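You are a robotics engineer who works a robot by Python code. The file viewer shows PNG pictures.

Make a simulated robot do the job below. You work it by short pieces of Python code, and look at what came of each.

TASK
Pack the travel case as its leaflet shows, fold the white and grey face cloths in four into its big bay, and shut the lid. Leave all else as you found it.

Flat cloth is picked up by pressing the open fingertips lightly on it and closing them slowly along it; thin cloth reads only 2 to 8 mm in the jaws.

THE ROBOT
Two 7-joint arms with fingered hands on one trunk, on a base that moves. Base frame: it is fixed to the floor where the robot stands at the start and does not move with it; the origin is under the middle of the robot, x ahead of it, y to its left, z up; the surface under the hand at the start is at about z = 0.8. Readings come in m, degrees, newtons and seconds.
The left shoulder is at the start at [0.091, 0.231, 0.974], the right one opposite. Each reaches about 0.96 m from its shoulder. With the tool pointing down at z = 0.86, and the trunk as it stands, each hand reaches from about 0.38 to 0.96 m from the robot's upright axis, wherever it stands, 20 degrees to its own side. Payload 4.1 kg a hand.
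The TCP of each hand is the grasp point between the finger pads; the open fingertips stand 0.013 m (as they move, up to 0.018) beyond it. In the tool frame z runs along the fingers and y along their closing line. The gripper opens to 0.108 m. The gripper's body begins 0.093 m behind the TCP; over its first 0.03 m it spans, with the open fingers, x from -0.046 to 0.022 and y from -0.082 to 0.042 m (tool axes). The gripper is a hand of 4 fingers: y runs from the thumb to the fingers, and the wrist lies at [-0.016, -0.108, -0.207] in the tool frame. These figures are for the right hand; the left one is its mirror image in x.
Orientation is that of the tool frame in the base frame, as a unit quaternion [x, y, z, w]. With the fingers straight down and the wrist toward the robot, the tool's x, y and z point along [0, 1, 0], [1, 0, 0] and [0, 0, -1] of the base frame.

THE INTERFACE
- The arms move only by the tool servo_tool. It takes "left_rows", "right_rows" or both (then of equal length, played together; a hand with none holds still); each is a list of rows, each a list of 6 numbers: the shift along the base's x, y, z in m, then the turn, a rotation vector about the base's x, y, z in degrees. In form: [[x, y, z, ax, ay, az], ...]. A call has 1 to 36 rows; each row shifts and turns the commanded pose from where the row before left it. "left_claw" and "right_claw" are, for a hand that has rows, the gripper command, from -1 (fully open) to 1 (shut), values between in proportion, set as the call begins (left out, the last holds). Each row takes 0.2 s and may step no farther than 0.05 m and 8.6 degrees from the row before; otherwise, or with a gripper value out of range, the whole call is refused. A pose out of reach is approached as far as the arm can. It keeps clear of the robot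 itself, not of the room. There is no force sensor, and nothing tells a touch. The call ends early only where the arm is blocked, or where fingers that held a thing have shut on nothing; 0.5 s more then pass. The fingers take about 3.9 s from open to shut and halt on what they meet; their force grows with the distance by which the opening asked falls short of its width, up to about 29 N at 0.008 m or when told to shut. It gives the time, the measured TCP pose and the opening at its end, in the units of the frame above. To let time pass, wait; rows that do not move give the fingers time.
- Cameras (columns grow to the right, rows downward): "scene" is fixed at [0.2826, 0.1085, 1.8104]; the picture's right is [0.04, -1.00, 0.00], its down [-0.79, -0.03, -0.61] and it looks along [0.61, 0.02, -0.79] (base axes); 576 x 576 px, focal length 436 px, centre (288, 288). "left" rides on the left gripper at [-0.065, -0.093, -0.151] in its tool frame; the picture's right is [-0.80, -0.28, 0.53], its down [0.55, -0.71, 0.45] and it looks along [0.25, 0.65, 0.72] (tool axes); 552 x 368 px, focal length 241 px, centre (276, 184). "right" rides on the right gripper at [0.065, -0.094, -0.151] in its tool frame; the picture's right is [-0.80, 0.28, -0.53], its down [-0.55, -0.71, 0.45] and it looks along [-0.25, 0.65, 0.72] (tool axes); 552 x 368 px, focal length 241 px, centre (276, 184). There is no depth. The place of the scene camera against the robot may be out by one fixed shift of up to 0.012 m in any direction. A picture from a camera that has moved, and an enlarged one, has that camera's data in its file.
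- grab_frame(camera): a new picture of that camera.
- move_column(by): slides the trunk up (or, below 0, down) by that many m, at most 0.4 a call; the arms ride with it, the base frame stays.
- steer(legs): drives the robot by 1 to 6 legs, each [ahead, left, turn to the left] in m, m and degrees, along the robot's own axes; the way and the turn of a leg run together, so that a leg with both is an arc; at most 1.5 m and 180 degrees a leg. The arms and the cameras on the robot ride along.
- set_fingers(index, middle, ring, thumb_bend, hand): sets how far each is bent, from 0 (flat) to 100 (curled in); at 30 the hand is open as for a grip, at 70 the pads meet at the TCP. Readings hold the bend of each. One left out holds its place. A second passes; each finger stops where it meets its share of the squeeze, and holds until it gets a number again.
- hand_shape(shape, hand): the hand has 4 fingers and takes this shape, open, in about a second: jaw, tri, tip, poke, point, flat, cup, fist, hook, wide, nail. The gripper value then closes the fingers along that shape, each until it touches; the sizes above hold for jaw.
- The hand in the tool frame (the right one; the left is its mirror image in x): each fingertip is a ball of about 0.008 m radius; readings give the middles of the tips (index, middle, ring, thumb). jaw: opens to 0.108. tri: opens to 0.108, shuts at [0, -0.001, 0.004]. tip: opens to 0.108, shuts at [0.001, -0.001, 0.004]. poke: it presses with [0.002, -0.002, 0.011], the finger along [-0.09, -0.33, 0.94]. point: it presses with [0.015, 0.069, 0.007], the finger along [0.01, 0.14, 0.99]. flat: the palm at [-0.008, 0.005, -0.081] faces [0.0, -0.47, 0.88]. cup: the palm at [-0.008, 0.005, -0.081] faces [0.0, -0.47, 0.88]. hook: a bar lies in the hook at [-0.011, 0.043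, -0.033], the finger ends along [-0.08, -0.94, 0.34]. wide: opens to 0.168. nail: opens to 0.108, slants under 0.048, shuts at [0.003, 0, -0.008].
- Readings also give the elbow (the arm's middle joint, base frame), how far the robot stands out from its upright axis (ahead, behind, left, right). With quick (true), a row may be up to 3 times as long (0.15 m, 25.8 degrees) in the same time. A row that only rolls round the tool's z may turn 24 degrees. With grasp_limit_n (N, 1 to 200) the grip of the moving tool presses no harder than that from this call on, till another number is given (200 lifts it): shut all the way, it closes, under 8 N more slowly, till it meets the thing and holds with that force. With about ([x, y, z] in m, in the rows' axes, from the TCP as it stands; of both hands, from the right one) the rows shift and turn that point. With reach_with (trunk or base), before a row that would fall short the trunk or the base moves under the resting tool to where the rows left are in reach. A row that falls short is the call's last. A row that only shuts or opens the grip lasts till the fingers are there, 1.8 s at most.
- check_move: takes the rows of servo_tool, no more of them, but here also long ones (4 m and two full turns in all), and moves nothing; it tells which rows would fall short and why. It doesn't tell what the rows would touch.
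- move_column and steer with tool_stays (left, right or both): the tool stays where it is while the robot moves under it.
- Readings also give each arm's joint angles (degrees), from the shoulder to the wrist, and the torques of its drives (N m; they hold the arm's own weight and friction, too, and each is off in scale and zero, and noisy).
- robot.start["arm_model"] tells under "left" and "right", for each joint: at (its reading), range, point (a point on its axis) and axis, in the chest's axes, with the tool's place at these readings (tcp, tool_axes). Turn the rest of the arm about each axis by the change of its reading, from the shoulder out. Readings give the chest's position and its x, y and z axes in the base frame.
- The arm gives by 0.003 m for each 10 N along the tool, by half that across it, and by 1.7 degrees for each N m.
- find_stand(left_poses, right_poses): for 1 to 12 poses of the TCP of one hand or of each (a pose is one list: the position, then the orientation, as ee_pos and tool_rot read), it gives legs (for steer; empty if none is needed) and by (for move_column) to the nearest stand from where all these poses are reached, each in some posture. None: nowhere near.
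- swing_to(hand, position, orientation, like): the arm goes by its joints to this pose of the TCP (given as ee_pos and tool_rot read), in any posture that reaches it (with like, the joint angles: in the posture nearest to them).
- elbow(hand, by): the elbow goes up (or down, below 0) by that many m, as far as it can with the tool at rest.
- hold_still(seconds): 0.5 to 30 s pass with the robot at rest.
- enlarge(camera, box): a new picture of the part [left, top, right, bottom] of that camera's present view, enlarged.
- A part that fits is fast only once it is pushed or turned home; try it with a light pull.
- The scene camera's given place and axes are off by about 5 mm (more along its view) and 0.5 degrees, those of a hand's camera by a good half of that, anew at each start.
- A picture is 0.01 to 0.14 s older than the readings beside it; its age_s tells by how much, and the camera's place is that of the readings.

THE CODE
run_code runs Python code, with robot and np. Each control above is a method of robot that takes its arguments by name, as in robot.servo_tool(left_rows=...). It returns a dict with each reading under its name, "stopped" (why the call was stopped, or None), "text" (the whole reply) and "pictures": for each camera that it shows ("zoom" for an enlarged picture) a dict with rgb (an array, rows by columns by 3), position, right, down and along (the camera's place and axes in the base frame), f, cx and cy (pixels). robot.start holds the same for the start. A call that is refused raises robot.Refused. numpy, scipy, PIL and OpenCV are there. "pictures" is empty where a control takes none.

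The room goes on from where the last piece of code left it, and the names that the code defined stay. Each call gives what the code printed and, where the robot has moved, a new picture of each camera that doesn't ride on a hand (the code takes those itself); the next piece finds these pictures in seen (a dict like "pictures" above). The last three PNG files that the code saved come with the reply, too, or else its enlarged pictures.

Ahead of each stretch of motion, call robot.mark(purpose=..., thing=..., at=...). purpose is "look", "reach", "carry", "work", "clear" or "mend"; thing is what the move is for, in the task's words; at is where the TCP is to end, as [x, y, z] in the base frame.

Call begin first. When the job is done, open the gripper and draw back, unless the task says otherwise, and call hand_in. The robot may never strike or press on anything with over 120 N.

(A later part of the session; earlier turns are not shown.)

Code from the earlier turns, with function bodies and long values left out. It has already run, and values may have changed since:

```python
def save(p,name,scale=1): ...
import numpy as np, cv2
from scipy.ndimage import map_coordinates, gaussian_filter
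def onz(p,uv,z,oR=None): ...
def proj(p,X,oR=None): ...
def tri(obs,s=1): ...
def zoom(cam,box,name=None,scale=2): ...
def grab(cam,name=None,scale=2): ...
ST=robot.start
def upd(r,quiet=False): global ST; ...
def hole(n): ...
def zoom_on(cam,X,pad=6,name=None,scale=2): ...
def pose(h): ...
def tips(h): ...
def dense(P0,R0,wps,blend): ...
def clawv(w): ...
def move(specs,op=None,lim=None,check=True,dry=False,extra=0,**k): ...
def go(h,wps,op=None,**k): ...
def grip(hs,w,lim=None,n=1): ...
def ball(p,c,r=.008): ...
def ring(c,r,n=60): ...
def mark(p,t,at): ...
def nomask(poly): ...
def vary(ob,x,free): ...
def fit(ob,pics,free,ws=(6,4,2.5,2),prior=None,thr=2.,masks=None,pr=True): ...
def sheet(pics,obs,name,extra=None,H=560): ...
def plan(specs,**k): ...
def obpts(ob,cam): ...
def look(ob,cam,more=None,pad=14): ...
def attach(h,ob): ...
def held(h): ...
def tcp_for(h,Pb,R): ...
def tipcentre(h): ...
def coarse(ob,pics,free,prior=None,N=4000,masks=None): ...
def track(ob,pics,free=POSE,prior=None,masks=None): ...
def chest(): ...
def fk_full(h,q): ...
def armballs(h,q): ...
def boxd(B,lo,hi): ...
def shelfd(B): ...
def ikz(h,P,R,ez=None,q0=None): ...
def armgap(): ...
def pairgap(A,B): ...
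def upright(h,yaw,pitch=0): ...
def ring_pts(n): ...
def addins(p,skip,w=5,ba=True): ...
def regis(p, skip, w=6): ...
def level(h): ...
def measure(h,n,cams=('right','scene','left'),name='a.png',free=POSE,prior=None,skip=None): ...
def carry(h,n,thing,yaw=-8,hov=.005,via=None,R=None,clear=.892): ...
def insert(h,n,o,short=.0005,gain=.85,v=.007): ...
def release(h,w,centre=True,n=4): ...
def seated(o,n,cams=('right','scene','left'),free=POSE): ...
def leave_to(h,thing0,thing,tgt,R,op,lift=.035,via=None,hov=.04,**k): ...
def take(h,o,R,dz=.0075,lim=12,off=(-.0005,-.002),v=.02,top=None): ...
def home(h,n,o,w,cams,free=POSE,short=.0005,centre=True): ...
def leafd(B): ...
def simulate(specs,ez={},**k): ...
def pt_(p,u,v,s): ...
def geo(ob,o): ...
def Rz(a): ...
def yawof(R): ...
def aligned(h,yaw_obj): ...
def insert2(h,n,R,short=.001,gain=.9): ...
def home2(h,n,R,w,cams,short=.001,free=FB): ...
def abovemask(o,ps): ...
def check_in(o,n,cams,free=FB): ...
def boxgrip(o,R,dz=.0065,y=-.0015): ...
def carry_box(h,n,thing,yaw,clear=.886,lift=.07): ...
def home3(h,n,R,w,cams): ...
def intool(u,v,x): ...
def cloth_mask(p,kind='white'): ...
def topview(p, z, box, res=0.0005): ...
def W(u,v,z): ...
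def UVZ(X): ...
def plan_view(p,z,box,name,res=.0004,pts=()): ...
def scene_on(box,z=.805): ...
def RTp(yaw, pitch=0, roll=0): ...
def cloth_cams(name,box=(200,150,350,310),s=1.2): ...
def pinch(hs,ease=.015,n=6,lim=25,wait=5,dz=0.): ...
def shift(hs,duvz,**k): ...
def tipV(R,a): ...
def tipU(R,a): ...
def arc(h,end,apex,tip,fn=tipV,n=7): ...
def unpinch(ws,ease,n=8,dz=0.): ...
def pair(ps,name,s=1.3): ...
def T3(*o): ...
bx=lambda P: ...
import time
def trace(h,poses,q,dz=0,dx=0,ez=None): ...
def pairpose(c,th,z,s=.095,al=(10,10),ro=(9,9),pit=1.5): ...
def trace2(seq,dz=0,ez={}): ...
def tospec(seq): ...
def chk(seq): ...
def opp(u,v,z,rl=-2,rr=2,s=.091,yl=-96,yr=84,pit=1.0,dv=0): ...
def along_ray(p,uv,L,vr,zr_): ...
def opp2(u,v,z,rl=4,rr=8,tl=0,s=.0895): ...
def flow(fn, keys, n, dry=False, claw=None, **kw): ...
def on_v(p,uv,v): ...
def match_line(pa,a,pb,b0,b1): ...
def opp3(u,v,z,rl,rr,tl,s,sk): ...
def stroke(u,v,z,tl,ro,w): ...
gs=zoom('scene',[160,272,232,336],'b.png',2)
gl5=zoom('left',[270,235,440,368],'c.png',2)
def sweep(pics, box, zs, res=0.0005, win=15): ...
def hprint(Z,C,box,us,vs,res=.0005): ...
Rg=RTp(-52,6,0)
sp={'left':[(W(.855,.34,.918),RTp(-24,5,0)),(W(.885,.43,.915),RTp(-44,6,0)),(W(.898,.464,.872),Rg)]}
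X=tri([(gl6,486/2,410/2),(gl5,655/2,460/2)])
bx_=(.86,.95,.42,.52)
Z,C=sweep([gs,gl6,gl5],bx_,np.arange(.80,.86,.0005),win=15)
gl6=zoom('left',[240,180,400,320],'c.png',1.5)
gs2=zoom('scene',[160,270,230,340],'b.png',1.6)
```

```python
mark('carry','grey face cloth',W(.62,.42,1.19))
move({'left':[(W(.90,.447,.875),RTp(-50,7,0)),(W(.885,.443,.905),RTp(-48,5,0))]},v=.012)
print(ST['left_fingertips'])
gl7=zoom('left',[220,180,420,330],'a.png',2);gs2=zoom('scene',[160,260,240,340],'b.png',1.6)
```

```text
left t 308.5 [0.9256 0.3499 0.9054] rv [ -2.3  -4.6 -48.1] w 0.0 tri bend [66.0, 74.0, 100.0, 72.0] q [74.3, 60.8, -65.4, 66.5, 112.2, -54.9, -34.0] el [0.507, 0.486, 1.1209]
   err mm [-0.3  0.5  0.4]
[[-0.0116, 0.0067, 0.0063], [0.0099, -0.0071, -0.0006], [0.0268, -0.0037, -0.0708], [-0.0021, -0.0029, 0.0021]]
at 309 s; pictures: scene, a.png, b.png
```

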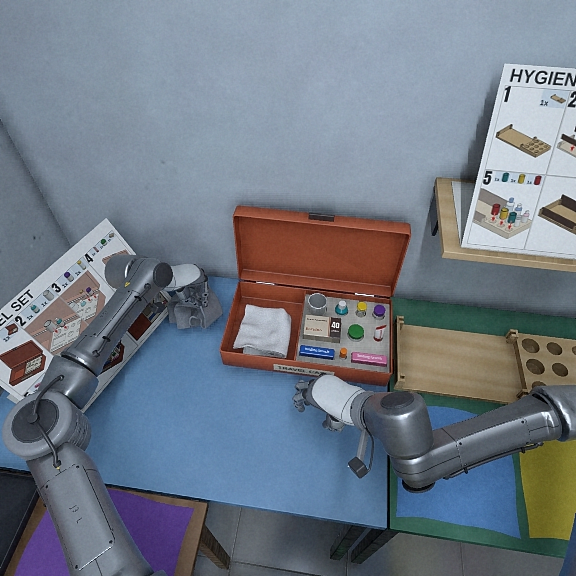

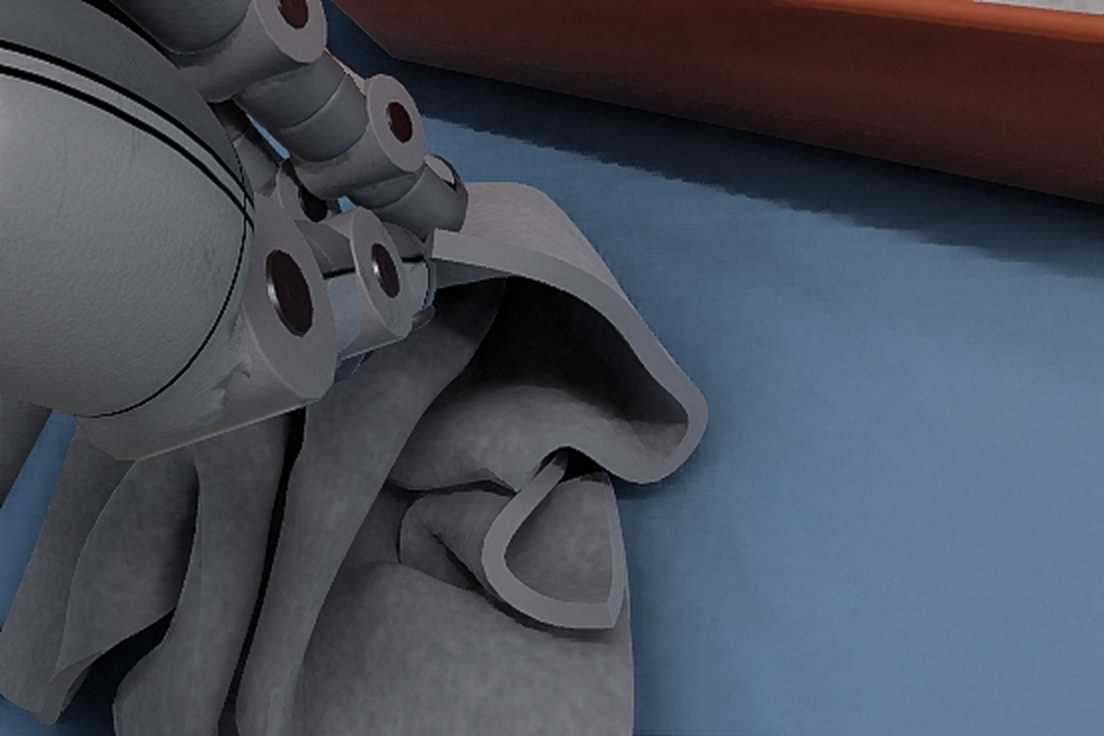

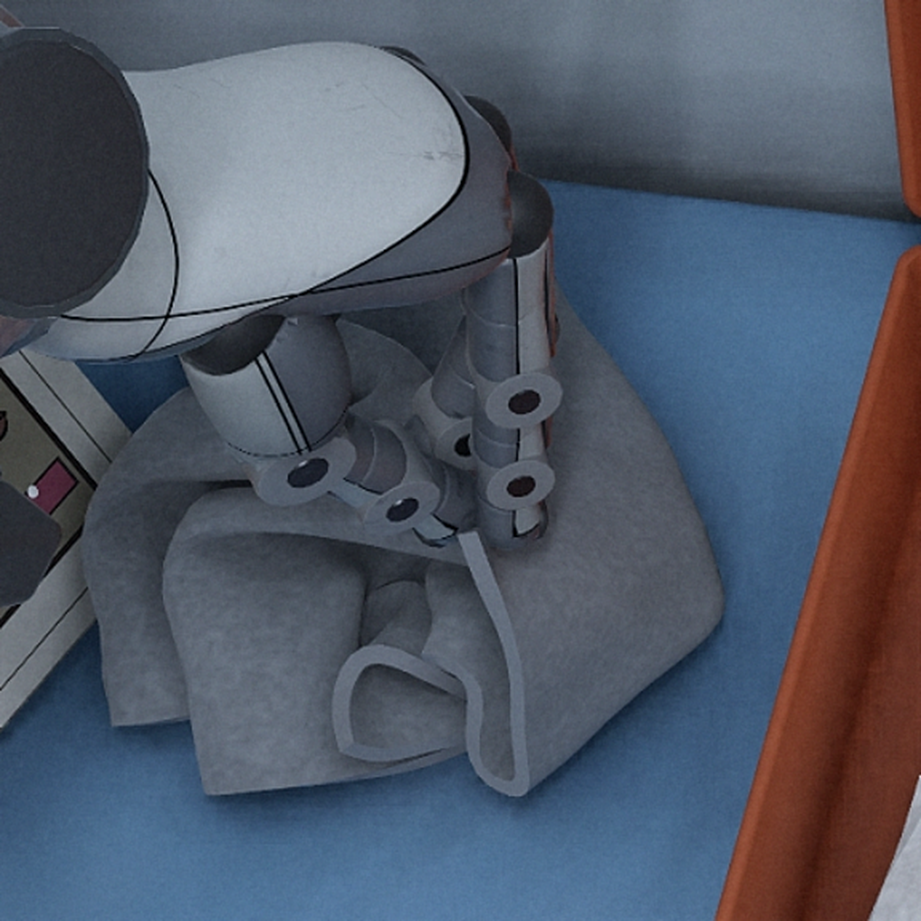

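```python
sp={'left':[(W(.86,.44,.99),RTp(-48,3,0)),(W(.78,.435,1.12),RTp(-48,2,0)),(W(.66,.42,1.195),RTp(-48,0,0))]}
simulate(sp);move(sp,v=.03)
print(ST['left_fingertips'])
pl=grab('left');pr=grab('right');ps=zoom('scene',[90,290,290,490],'b.png',1.6)
pair([pl,pr],'a.png',1.4)
```

```text
left n 12 ikerr 0.0 shelf 0.47 leaf 0.085 lowest 1.034 q [ 96.  90. -60. 102. 121. -78.  -6.]
arms gap 0.287
left t 312.8 [0.6999 0.3493 1.1955] rv [ -0.1   0.1 -48.1] w 0.0 tri bend [66.0, 74.0, 100.0, 71.0] q [96.7, 90.6, -59.6, 102.6, 121.2, -77.9, -6.1] el [0.351, 0.565, 1.258]
   err mm [ 0.1 -0.4  0.5]
[[-0.0116, 0.0067, 0.0063], [0.0099, -0.0071, -0.0006], [0.0268, -0.0037, -0.0708], [-0.0015, -0.0018, 0.0022]]
at 314 s; pictures: scene, b.png, a.png
```

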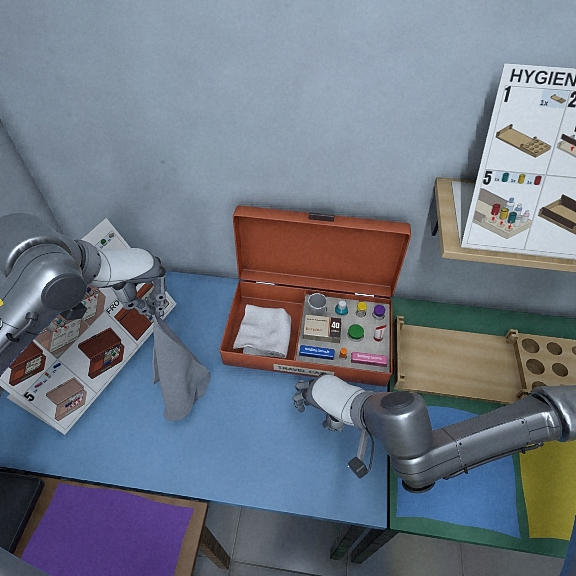

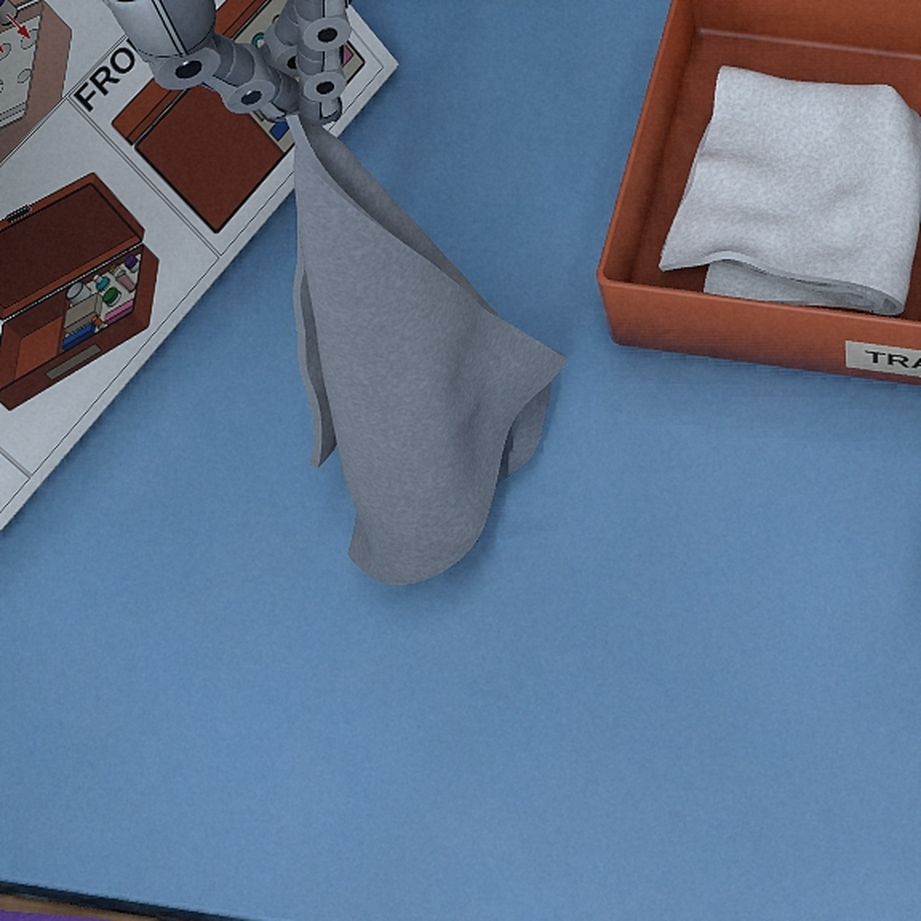

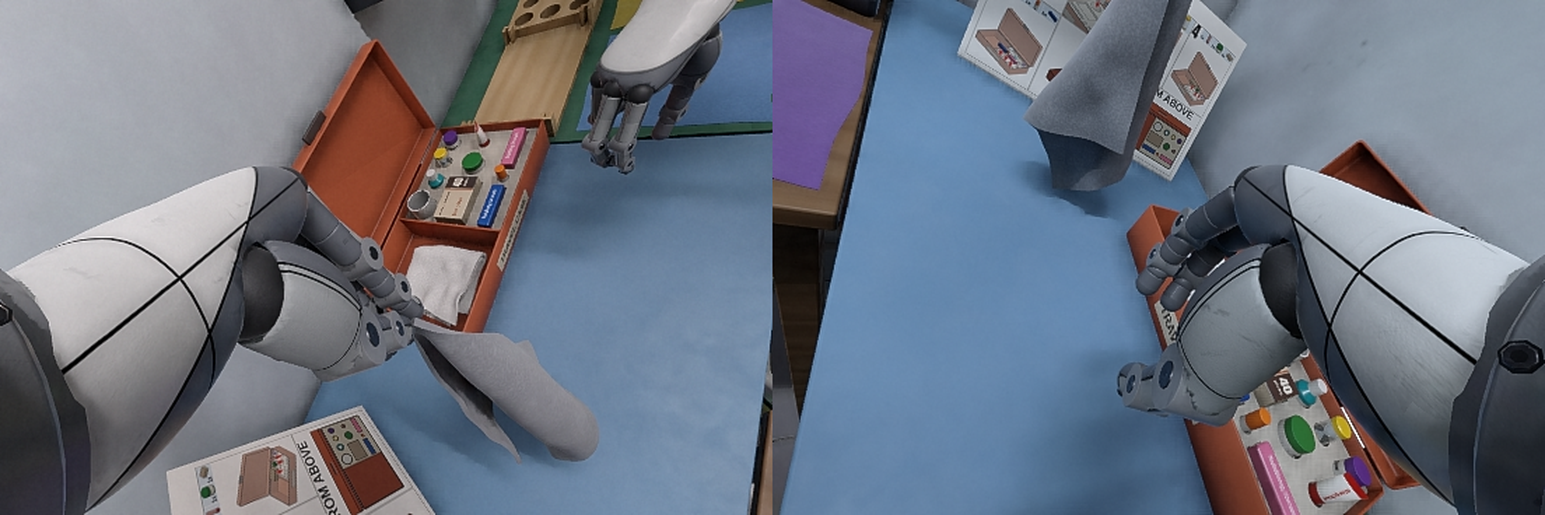

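```python
hs=zoom('scene',[148,345,228,425],'a.png',1.8)
hr=zoom('right',[160,0,330,145],'b.png',2)
hl=zoom('left',[285,215,445,345],'c.png',2)
```

```text
at 318 s; pictures: a.png, b.png, c.png
```

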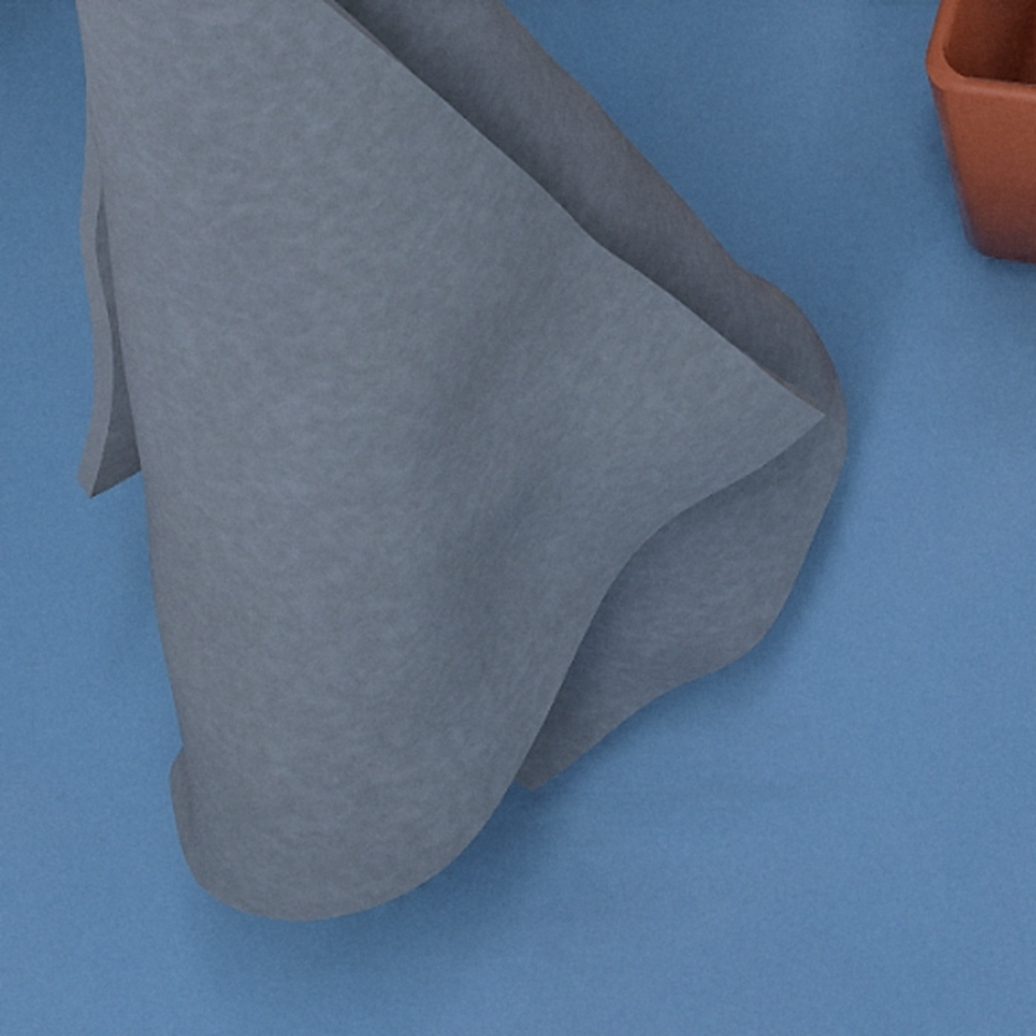

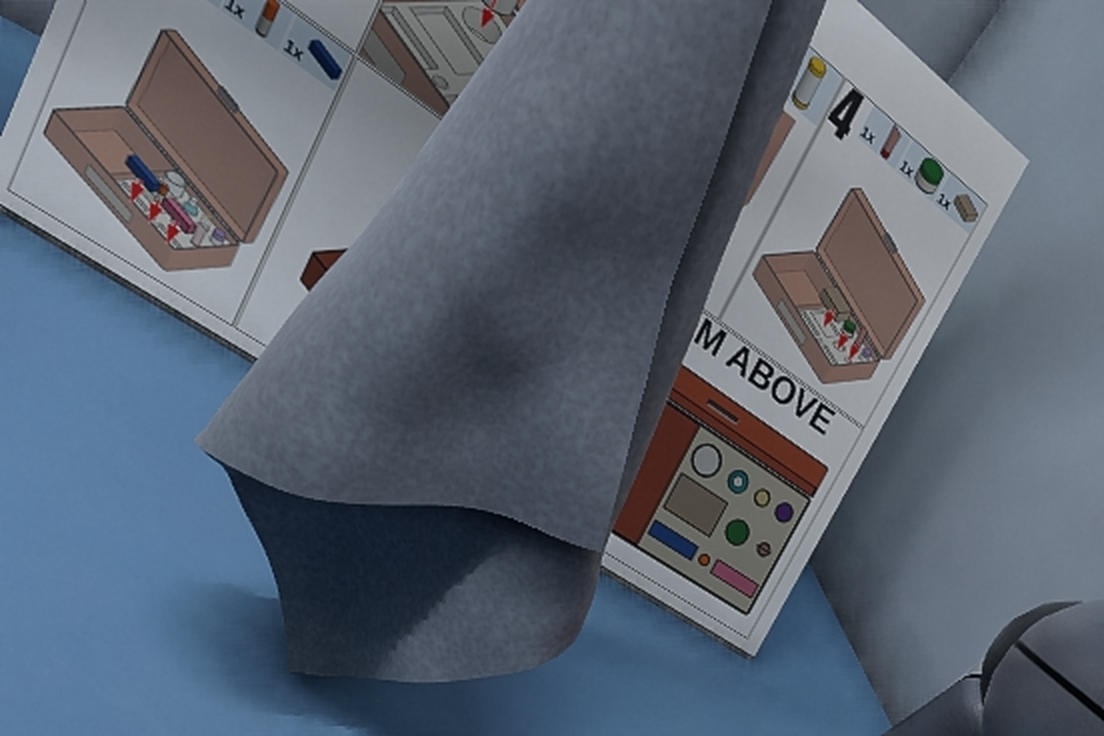

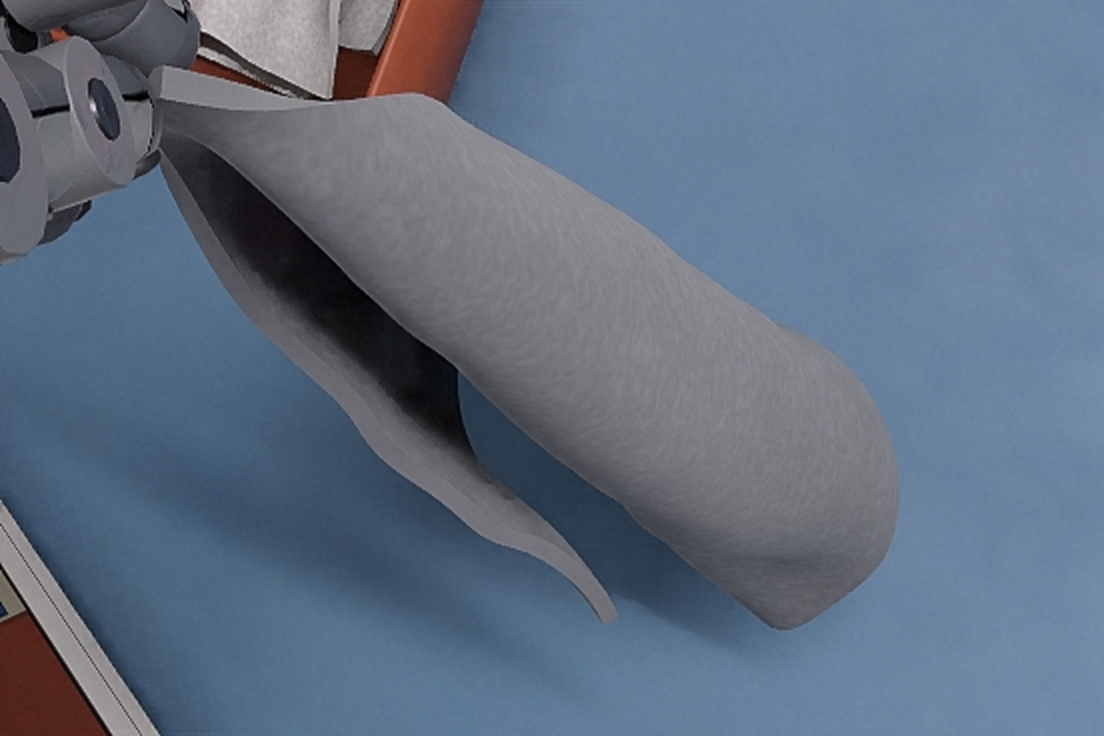

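```python
prev=None
for i in range(4):
    p=zoom('scene',[148,345,228,425]);g=p['rgb'].astype(float).mean(2)
    if prev is not None: print(np.abs(gaussian_filter(g-prev,2)).max().round(1))
    prev=g;time.sleep(.7)
hs=zoom('scene',[148,345,228,425],'a.png',1.8)
hr=zoom('right',[160,0,330,145],'b.png',2)
```

```text
3.5
3.6
4.1
at 318 s; pictures: a.png, b.png
```

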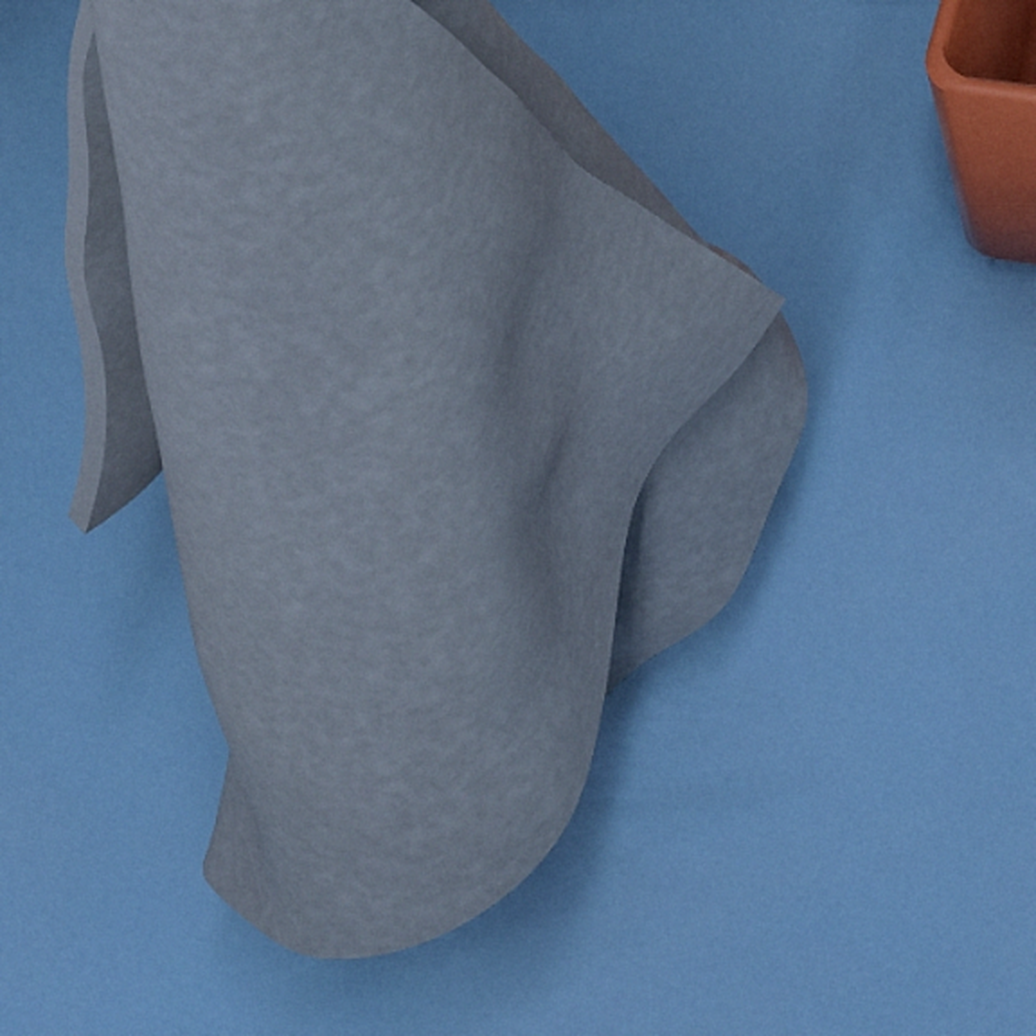

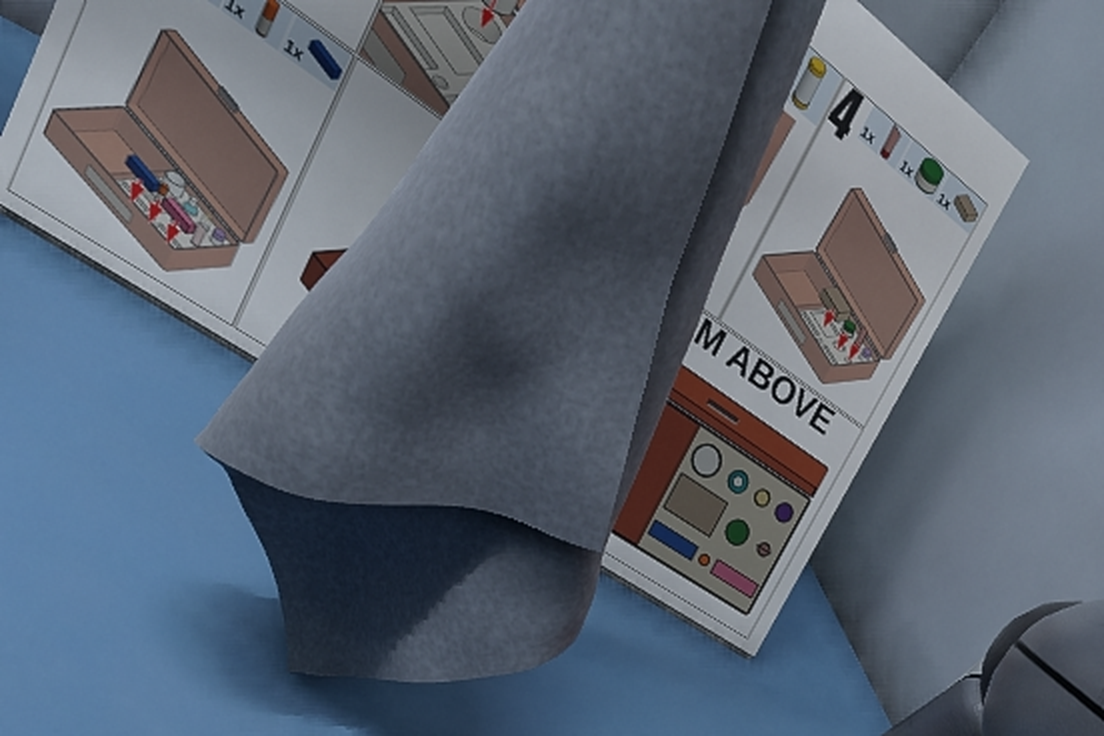

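```python
X=tri([(hs,783/1.8,300/1.8),(hr,600/2,552/2)]);print('B',UVZ(X[0]),X[1])
def match_poly(pa,a,pb,poly):
    r=[match_line(pa,a,pb,poly[i],poly[i+1]) for i in range(len(poly)-1)];return min(r,key=lambda t:sum(t[1]))
e1=np.array([(783,300),(700,240),(575,163),(515,92),(413,2)])/1.8
for a_ in[(620,470),(640,400),(672,285),(720,150),(768,5)]: print('edge up',match_poly(hr,np.array(a_)/2,hs,e1))
e2=np.array([(783,300),(735,372),(655,460),(632,515),(612,650),(598,740),(560,835),(470,915)])/1.8
for a_ in[(560,537),(490,510),(420,503),(340,503),(260,478)]: print('edge low',match_poly(hr,np.array(a_)/2,hs,e2))
X=tri([(hs,88/1.8,533/1.8),(hl,612/2,620/2)]);print('D',UVZ(X[0]),X[1])
P,R=pose('left');print('A pinch',UVZ(P+R@np.array([-.006,.002,.004])))
```

```text
B [0.6909 0.3628 0.9376] [0.2, 0.2]
edge up (array([0.6749, 0.3542, 0.97  ]), [0.4, 0.4])
edge up (array([0.6634, 0.3478, 0.9939]), [0.2, 0.2])
edge up (array([0.6483, 0.34  , 1.0264]), [0.0, 0.0])
edge up (array([0.6619, 0.3784, 1.0486]), [0.0, 0.0])
edge up (array([0.6527, 0.3779, 1.0799]), [0.0, 0.0])
edge low (array([0.6789, 0.368 , 0.9344]), [0.0, 0.0])
edge low (array([0.6601, 0.3795, 0.9277]), [0.0, 0.0])
edge low (array([0.6392, 0.3798, 0.9212]), [0.0, 0.0])
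edge low (array([0.6176, 0.3798, 0.9118]), [0.0, 0.0])
edge low (array([0.5973, 0.3896, 0.9044]), [0.0, 0.0])
D [0.6344 0.4671 0.9332] [0.6, 0.6]
A pinch [0.6576 0.4138 1.1915]
at 318 s; pictures: none, as the robot has not moved
```

```python
def Rfrom(z,y):
    z=np.array(z,float);z/=np.linalg.norm(z);y=np.array(y,float);y=y-z*(y@z);y/=np.linalg.norm(y);return np.c_[np.cross(y,z),y,z]
Rb=Rfrom(W(-.55*.64+.67*.3,.83*.64+.74*.3,-.77),W(.67,.74,0))
mark('reach','grey face cloth: its second corner',W(.615,.345,.925))
Pb=W(.61,.34,.925)-Rb[:,2]*.085+W(0,0,-.02)
sp={'left':[(W(.64,.41,1.19),RTp(-72,0,0)),(W(.625,.402,1.165),RTp(-90,0,0))],'right':[(W(.60,.19,.98),RTp(45,15,15)),(Pb,Rb)]}
simulate(sp);move(sp,op={'right':.034},v=.018,n=12)
r=robot.hold_still(seconds=1.0);upd(r)
print(ST['left_fingertips'])
hs=zoom('scene',[140,340,240,440],'a.png',1.6);pr=grab('right','b.png',2);hl=zoom('left',[265,195,465,355],'c.png',1.6)
```

```text
left n 8 ikerr 0.0 shelf 0.47 leaf 0.285 lowest 1.099 q [ 91.  85. -54.  95. 140. -92. -45.]
right n 8 ikerr 0.0 shelf 0.197 leaf 0.383 lowest 0.913 q [ 63.  25. -67. 119.  20. -51.  96.]
arms gap 0.19
left t 321.0 [0.6637 0.3348 1.165 ] rv [  0.   -0.5 -89.9] w 0.0 tri bend [68.0, 73.0, 99.0, 72.0] q [91.3, 86.2, -54.8, 95.7, 140.1, -91.4, -45.4] el [0.38, 0.558, 1.243]
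   err mm [ 0.6 -0.6  0. ]
right t 321.0 [0.6471 0.2154 0.965 ] rv [44.7 -8.8 31.3] w 0.0347 tri bend [58.0, 57.0, 95.0, 57.0] q [63.4, 25.4, -67.2, 119.8, 19.6, -51.3, 97.0] el [0.562, -0.31, 0.965]
   err mm [-0.4 -0.1 -0.2]
[[-0.0108, 0.0059, 0.0057], [0.0117, 0.0019, 0.0037], [0.0269, -0.0061, -0.0661], [-0.0014, -0.0036, 0.0001]]
at 322 s; pictures: scene, a.png, b.png, c.png
```

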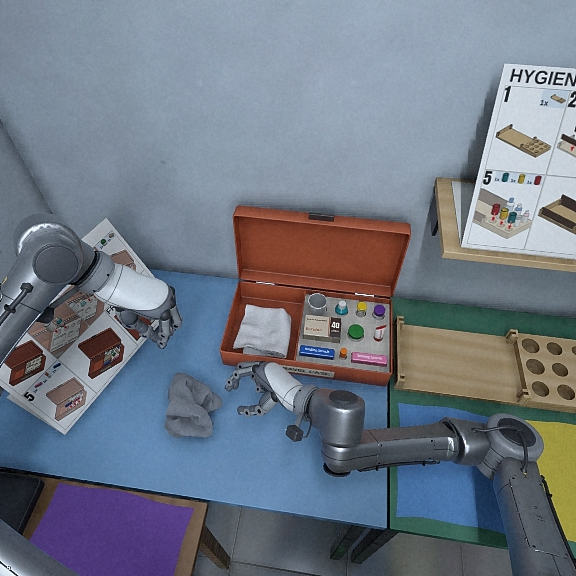

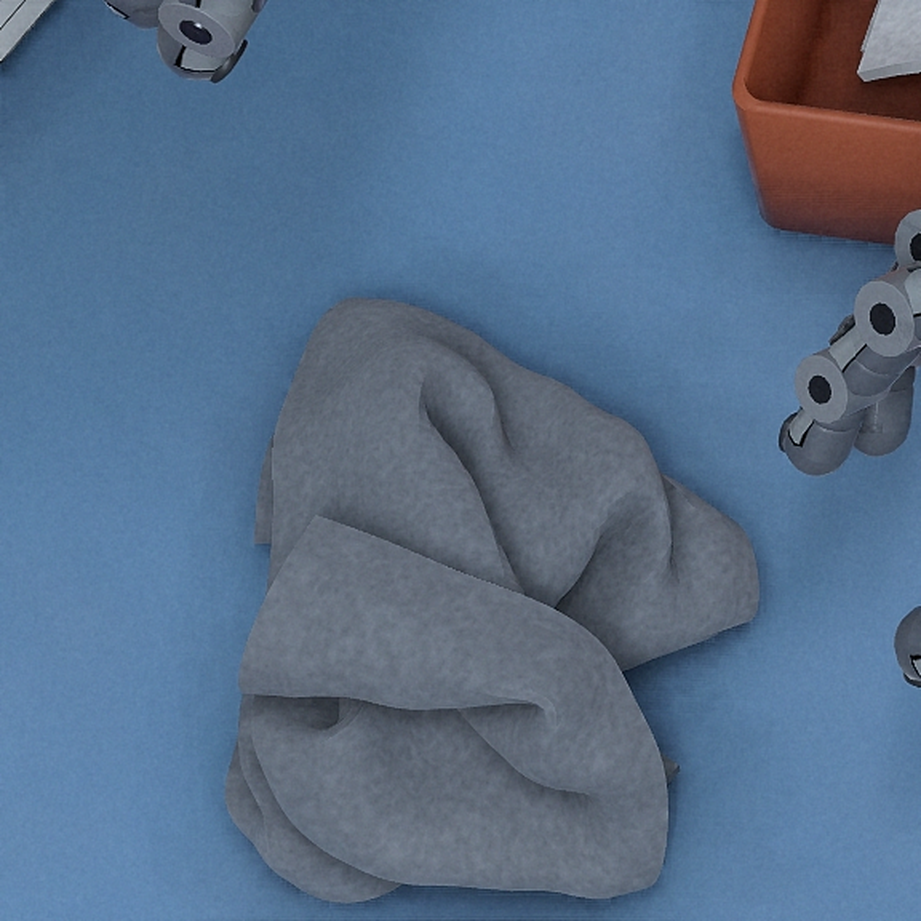

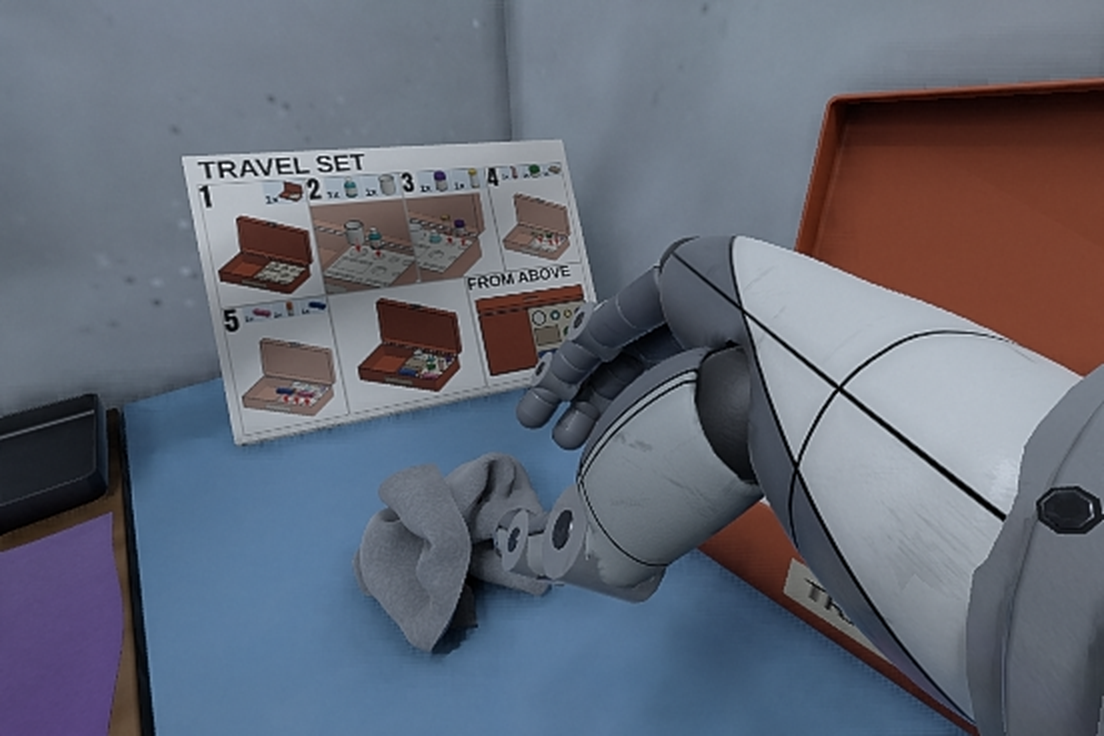

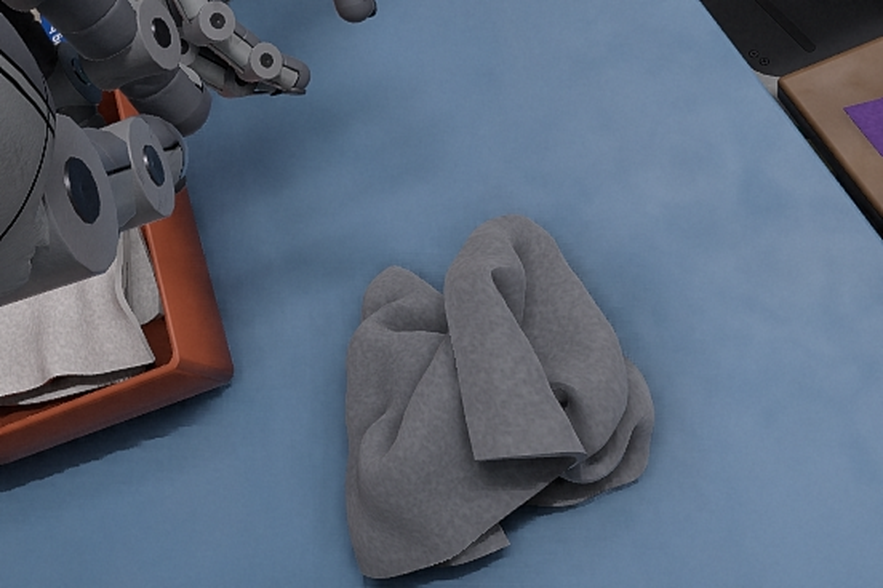

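```python
hs=zoom('scene',[158,366,230,442],'a.png',1.8);hl=zoom('left',[335,245,425,355],'b.png',2);hr=zoom('right',[165,215,295,335],'c.png',2)
X=tri([(hs,*proj(hs,onz(seen['scene'] if False else hs,np.array([0.,0.]),.8))[0])]) if False else None
```

```text
at 322 s; pictures: a.png, b.png, c.png
```

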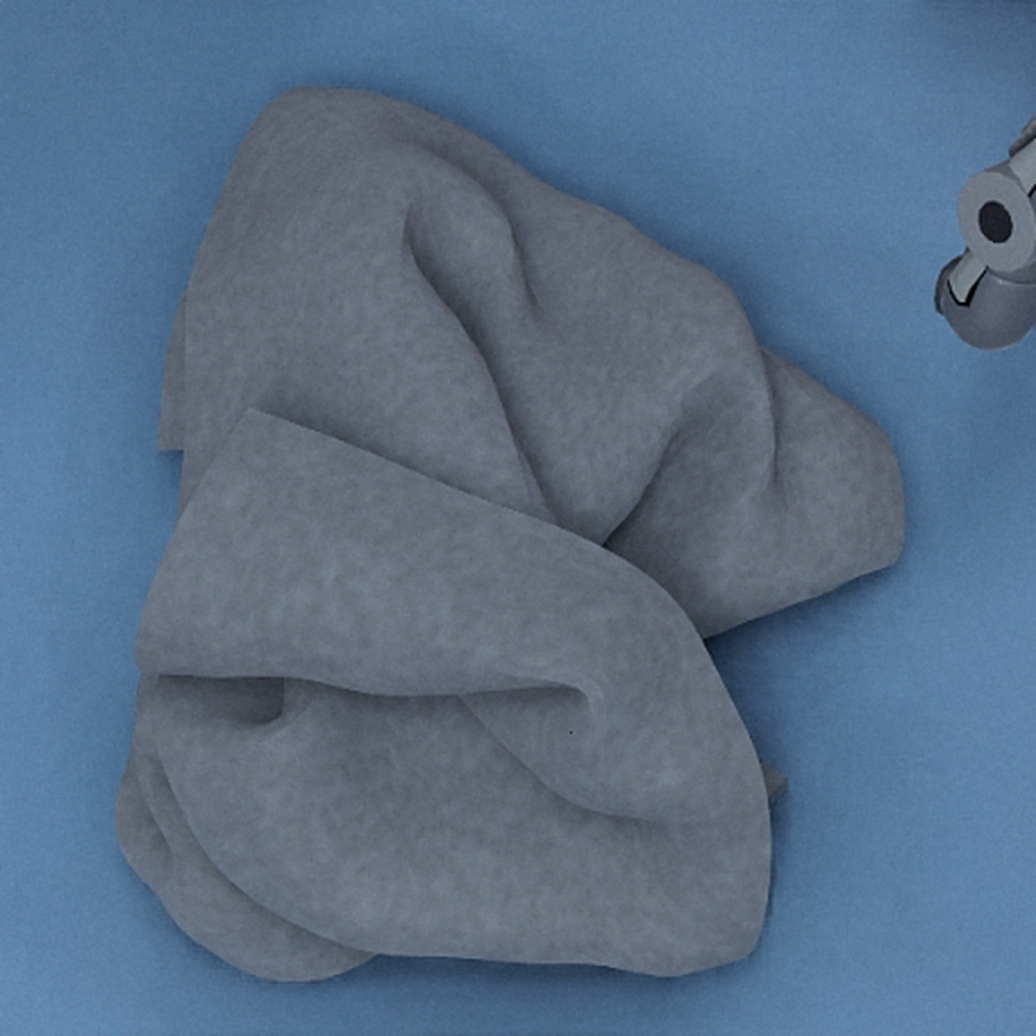

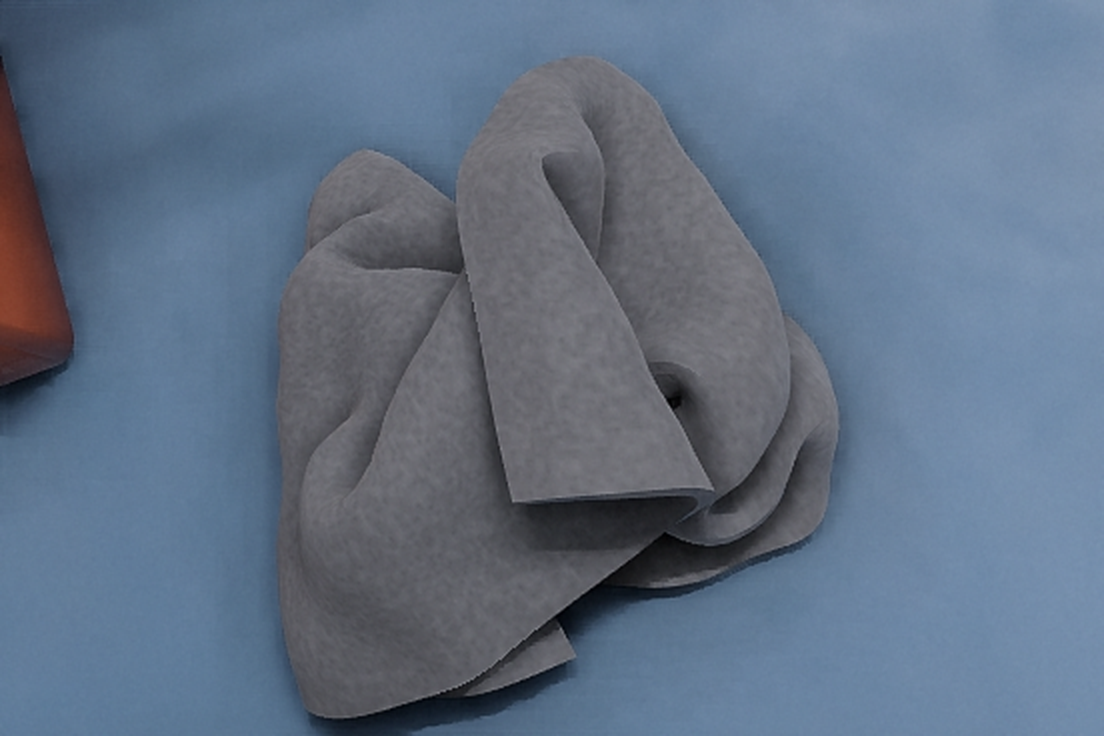

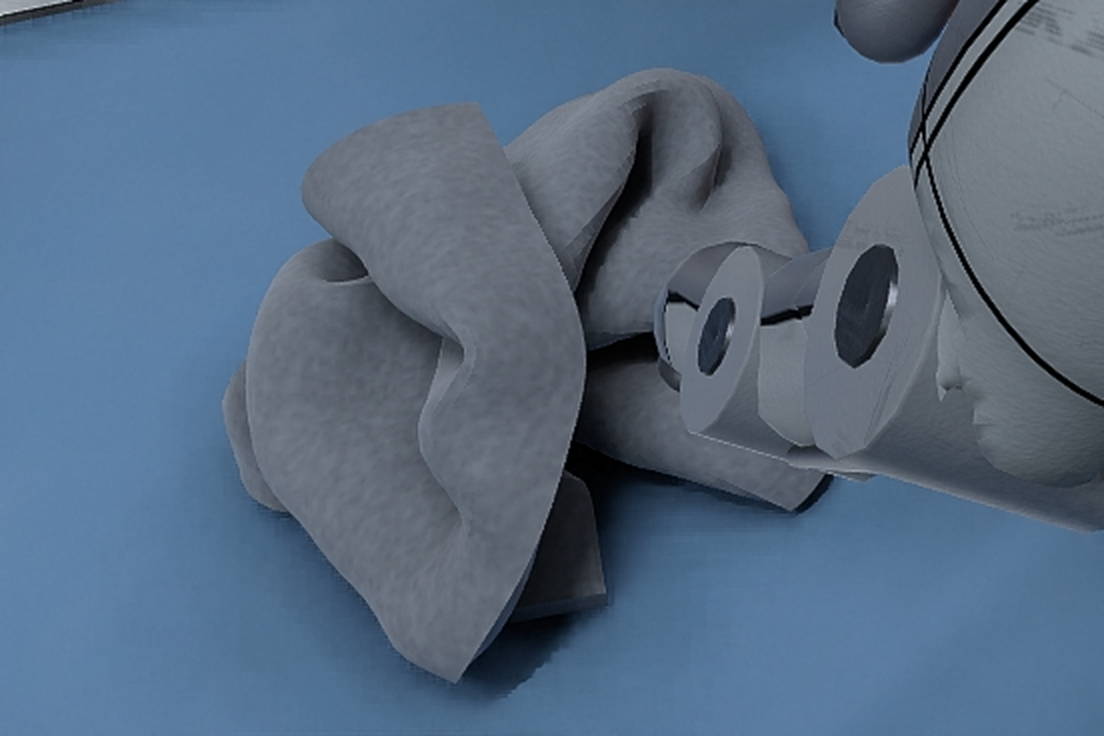

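```python
X=tri([(hs,250/1.8,406/1.8),(hl,512/2,502/2),(hr,479/2,102/2)]);print('A',UVZ(X[0]),X[1])
X=tri([(hs,137/1.8,665/1.8),(hl,713/2,490/2)]);print('left bend',UVZ(X[0]),X[1])
X=tri([(hs,160/1.8,450/1.8),(hl,576/2,658/2)]);print('low left corner',UVZ(X[0]),X[1])
X=tri([(hs,787/1.8,778/1.8),(hr,606/2,595/2)]);print('low right corner',UVZ(X[0]),X[1])
bx_=(.55,.73,.34,.50);Z,C=sweep([hs,hl],bx_,np.arange(.80,.90,.0005),win=17)
hprint(Z,C,bx_,np.arange(.70,.565,-.01),np.arange(.48,.355,-.01))
```

```text
A [0.6489 0.4436 0.8605] [0.9, 0.8, 0.4]
left bend [0.607  0.452  0.8477] [0.5, 0.5]
low left corner [0.6606 0.4745 0.8048] [0.7, 0.7]
low right corner [0.6183 0.3495 0.8074] [0.1, 0.1]
   v      0.480   0.470   0.460   0.450   0.440   0.430   0.420   0.410   0.400   0.390   0.380   0.370   0.360
u 0.700    --      --    0.8680  0.8375  0.8425  0.8940  0.8290  0.8290  0.8225  0.8950  0.8475  0.8245  0.8095
u 0.690  0.8160    --      --      --    0.8460  0.8455  0.8335  0.8270  0.8230  0.8270    --    0.8240  0.8550
u 0.680  0.8015  0.8175    --      --      --    0.8430  0.8395  0.8340  0.8485  0.8385  0.8315  0.8220    --  
u 0.670  0.8900  0.8185  0.8250    --      --    0.8475  0.8805  0.8405    --    0.8325  0.8305  0.8200  0.8190
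u 0.660    --    0.8155  0.8200  0.8575    --    0.8500  0.8485  0.8435  0.8430  0.8330  0.8270  0.8195  0.8515
u 0.650  0.8980  0.8140    --      --    0.8640  0.8635  0.8570  0.8495  0.8435    --    0.8260  0.8150  0.8070
u 0.640    --    0.8205  0.8215  0.8730    --    0.8660  0.8670  0.8655  0.8645  0.8560  0.8620  0.8355  0.8075
u 0.630    --    0.8240  0.8930  0.8595  0.8600  0.8350  0.8610  0.8590  0.8715  0.8655  0.8750  0.8425  0.8385
u 0.620  0.8540    --      --    0.8565  0.8590  0.8600  0.8590  0.8600  0.8590  0.8590  0.8580    --      --  
u 0.610  0.8445    --    0.8100    --    0.8510  0.8505  0.8545  0.8510  0.8520  0.8560  0.8600  0.8550    --  
u 0.600    --    0.8990  0.8105  0.8250  0.8545  0.8425  0.8440  0.8555  0.8600  0.8250  0.8950  0.8430  0.8545
u 0.590    --    0.8665  0.8895  0.8105  0.8185    --    0.8875  0.8295    --    0.8995  0.8680  0.8470  0.8470
u 0.580    --      --    0.8995    --    0.8575    --    0.8970  0.8265  0.8250  0.8210  0.8180  0.8180  0.8165
u 0.570    --      --      --    0.8120  0.8175  0.8075    --    0.8215  0.8225  0.8250  0.8130  0.8480  0.8125
at 322 s; pictures: none, as the robot has not moved
```

```python
mark('mend','grey face cloth: pick its corner up again',W(.624,.412,.858))
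Rg=RTp(-96,28,12);th=np.array([.003,-.033,.0035])
def at_thumb(u,v,z): return (W(u,v,z)-Rg@th,Rg)
sp={'left':[(W(.622,.44,1.0),RTp(-94,16,8)),at_thumb(.626,.472,.885),at_thumb(.627,.464,.856)]}
simulate({'left':sp['left']+[at_thumb(.627,.440,.841)]});chk([{'left':w,'right':pose('right')} for w in sp['left']+[at_thumb(.627,.440,.841)]])
```

```text
left n 10 ikerr 0.0 shelf 0.474 leaf 0.042 lowest 0.928 q [  51.   85.  -59.   93.  160.  -67. -106.]
arms gap 0.13
every row is in reach
left fingertips at the last pose, as now bent (base frame): [[0.648, 0.34, 0.855], [0.67, 0.342, 0.858], [0.677, 0.381, 0.919], [0.658, 0.35, 0.855]]
right fingertips at the last pose, as now bent (base frame): [[0.663, 0.233, 0.976], [0.673, 0.223, 0.965], [0.658, 0.155, 0.987], [0.627, 0.206, 0.954]]
at 322 s; pictures: scene
```

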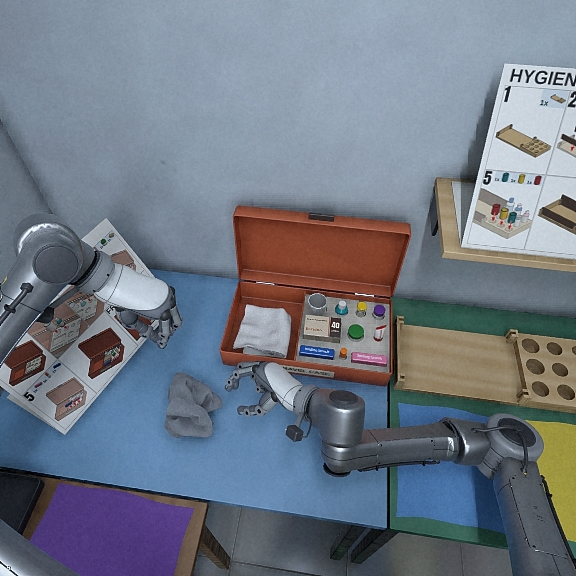

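```python
move(sp,op={'left':.05},v=.032,lim=9)
print([UVZ(x).round(4) for x in tips('left')],ST['left_fingertips'])
hl2=zoom('left',[230,170,420,330],'a.png',2);hs2=zoom('scene',[140,350,235,445],'b.png',1.6);hr2=zoom('right',[150,180,320,335],'c.png',1.6)
```

```text
left t 324.6 [0.6606 0.3707 0.873 ] rv [-14.4 -31.1 -96.7] w 0.0496 tri bend [52.0, 51.0, 95.0, 51.0] q [45.0, 85.6, -49.9, 91.6, 157.8, -72.2, -103.8] el [0.343, 0.598, 1.11]
   err mm [-1.3  0.4 -0.6]
[array([0.6068, 0.4064, 0.8822]), array([0.6263, 0.4055, 0.8866]), array([0.6345, 0.4709, 0.9271]), array([0.6265, 0.465 , 0.8561])] [[-0.0097, 0.0323, 0.0041], [0.0103, 0.0331, 0.0043], [0.0265, -0.007, -0.0598], [0.0037, -0.0334, 0.0028]]
at 325 s; pictures: scene, a.png, b.png, c.png
```

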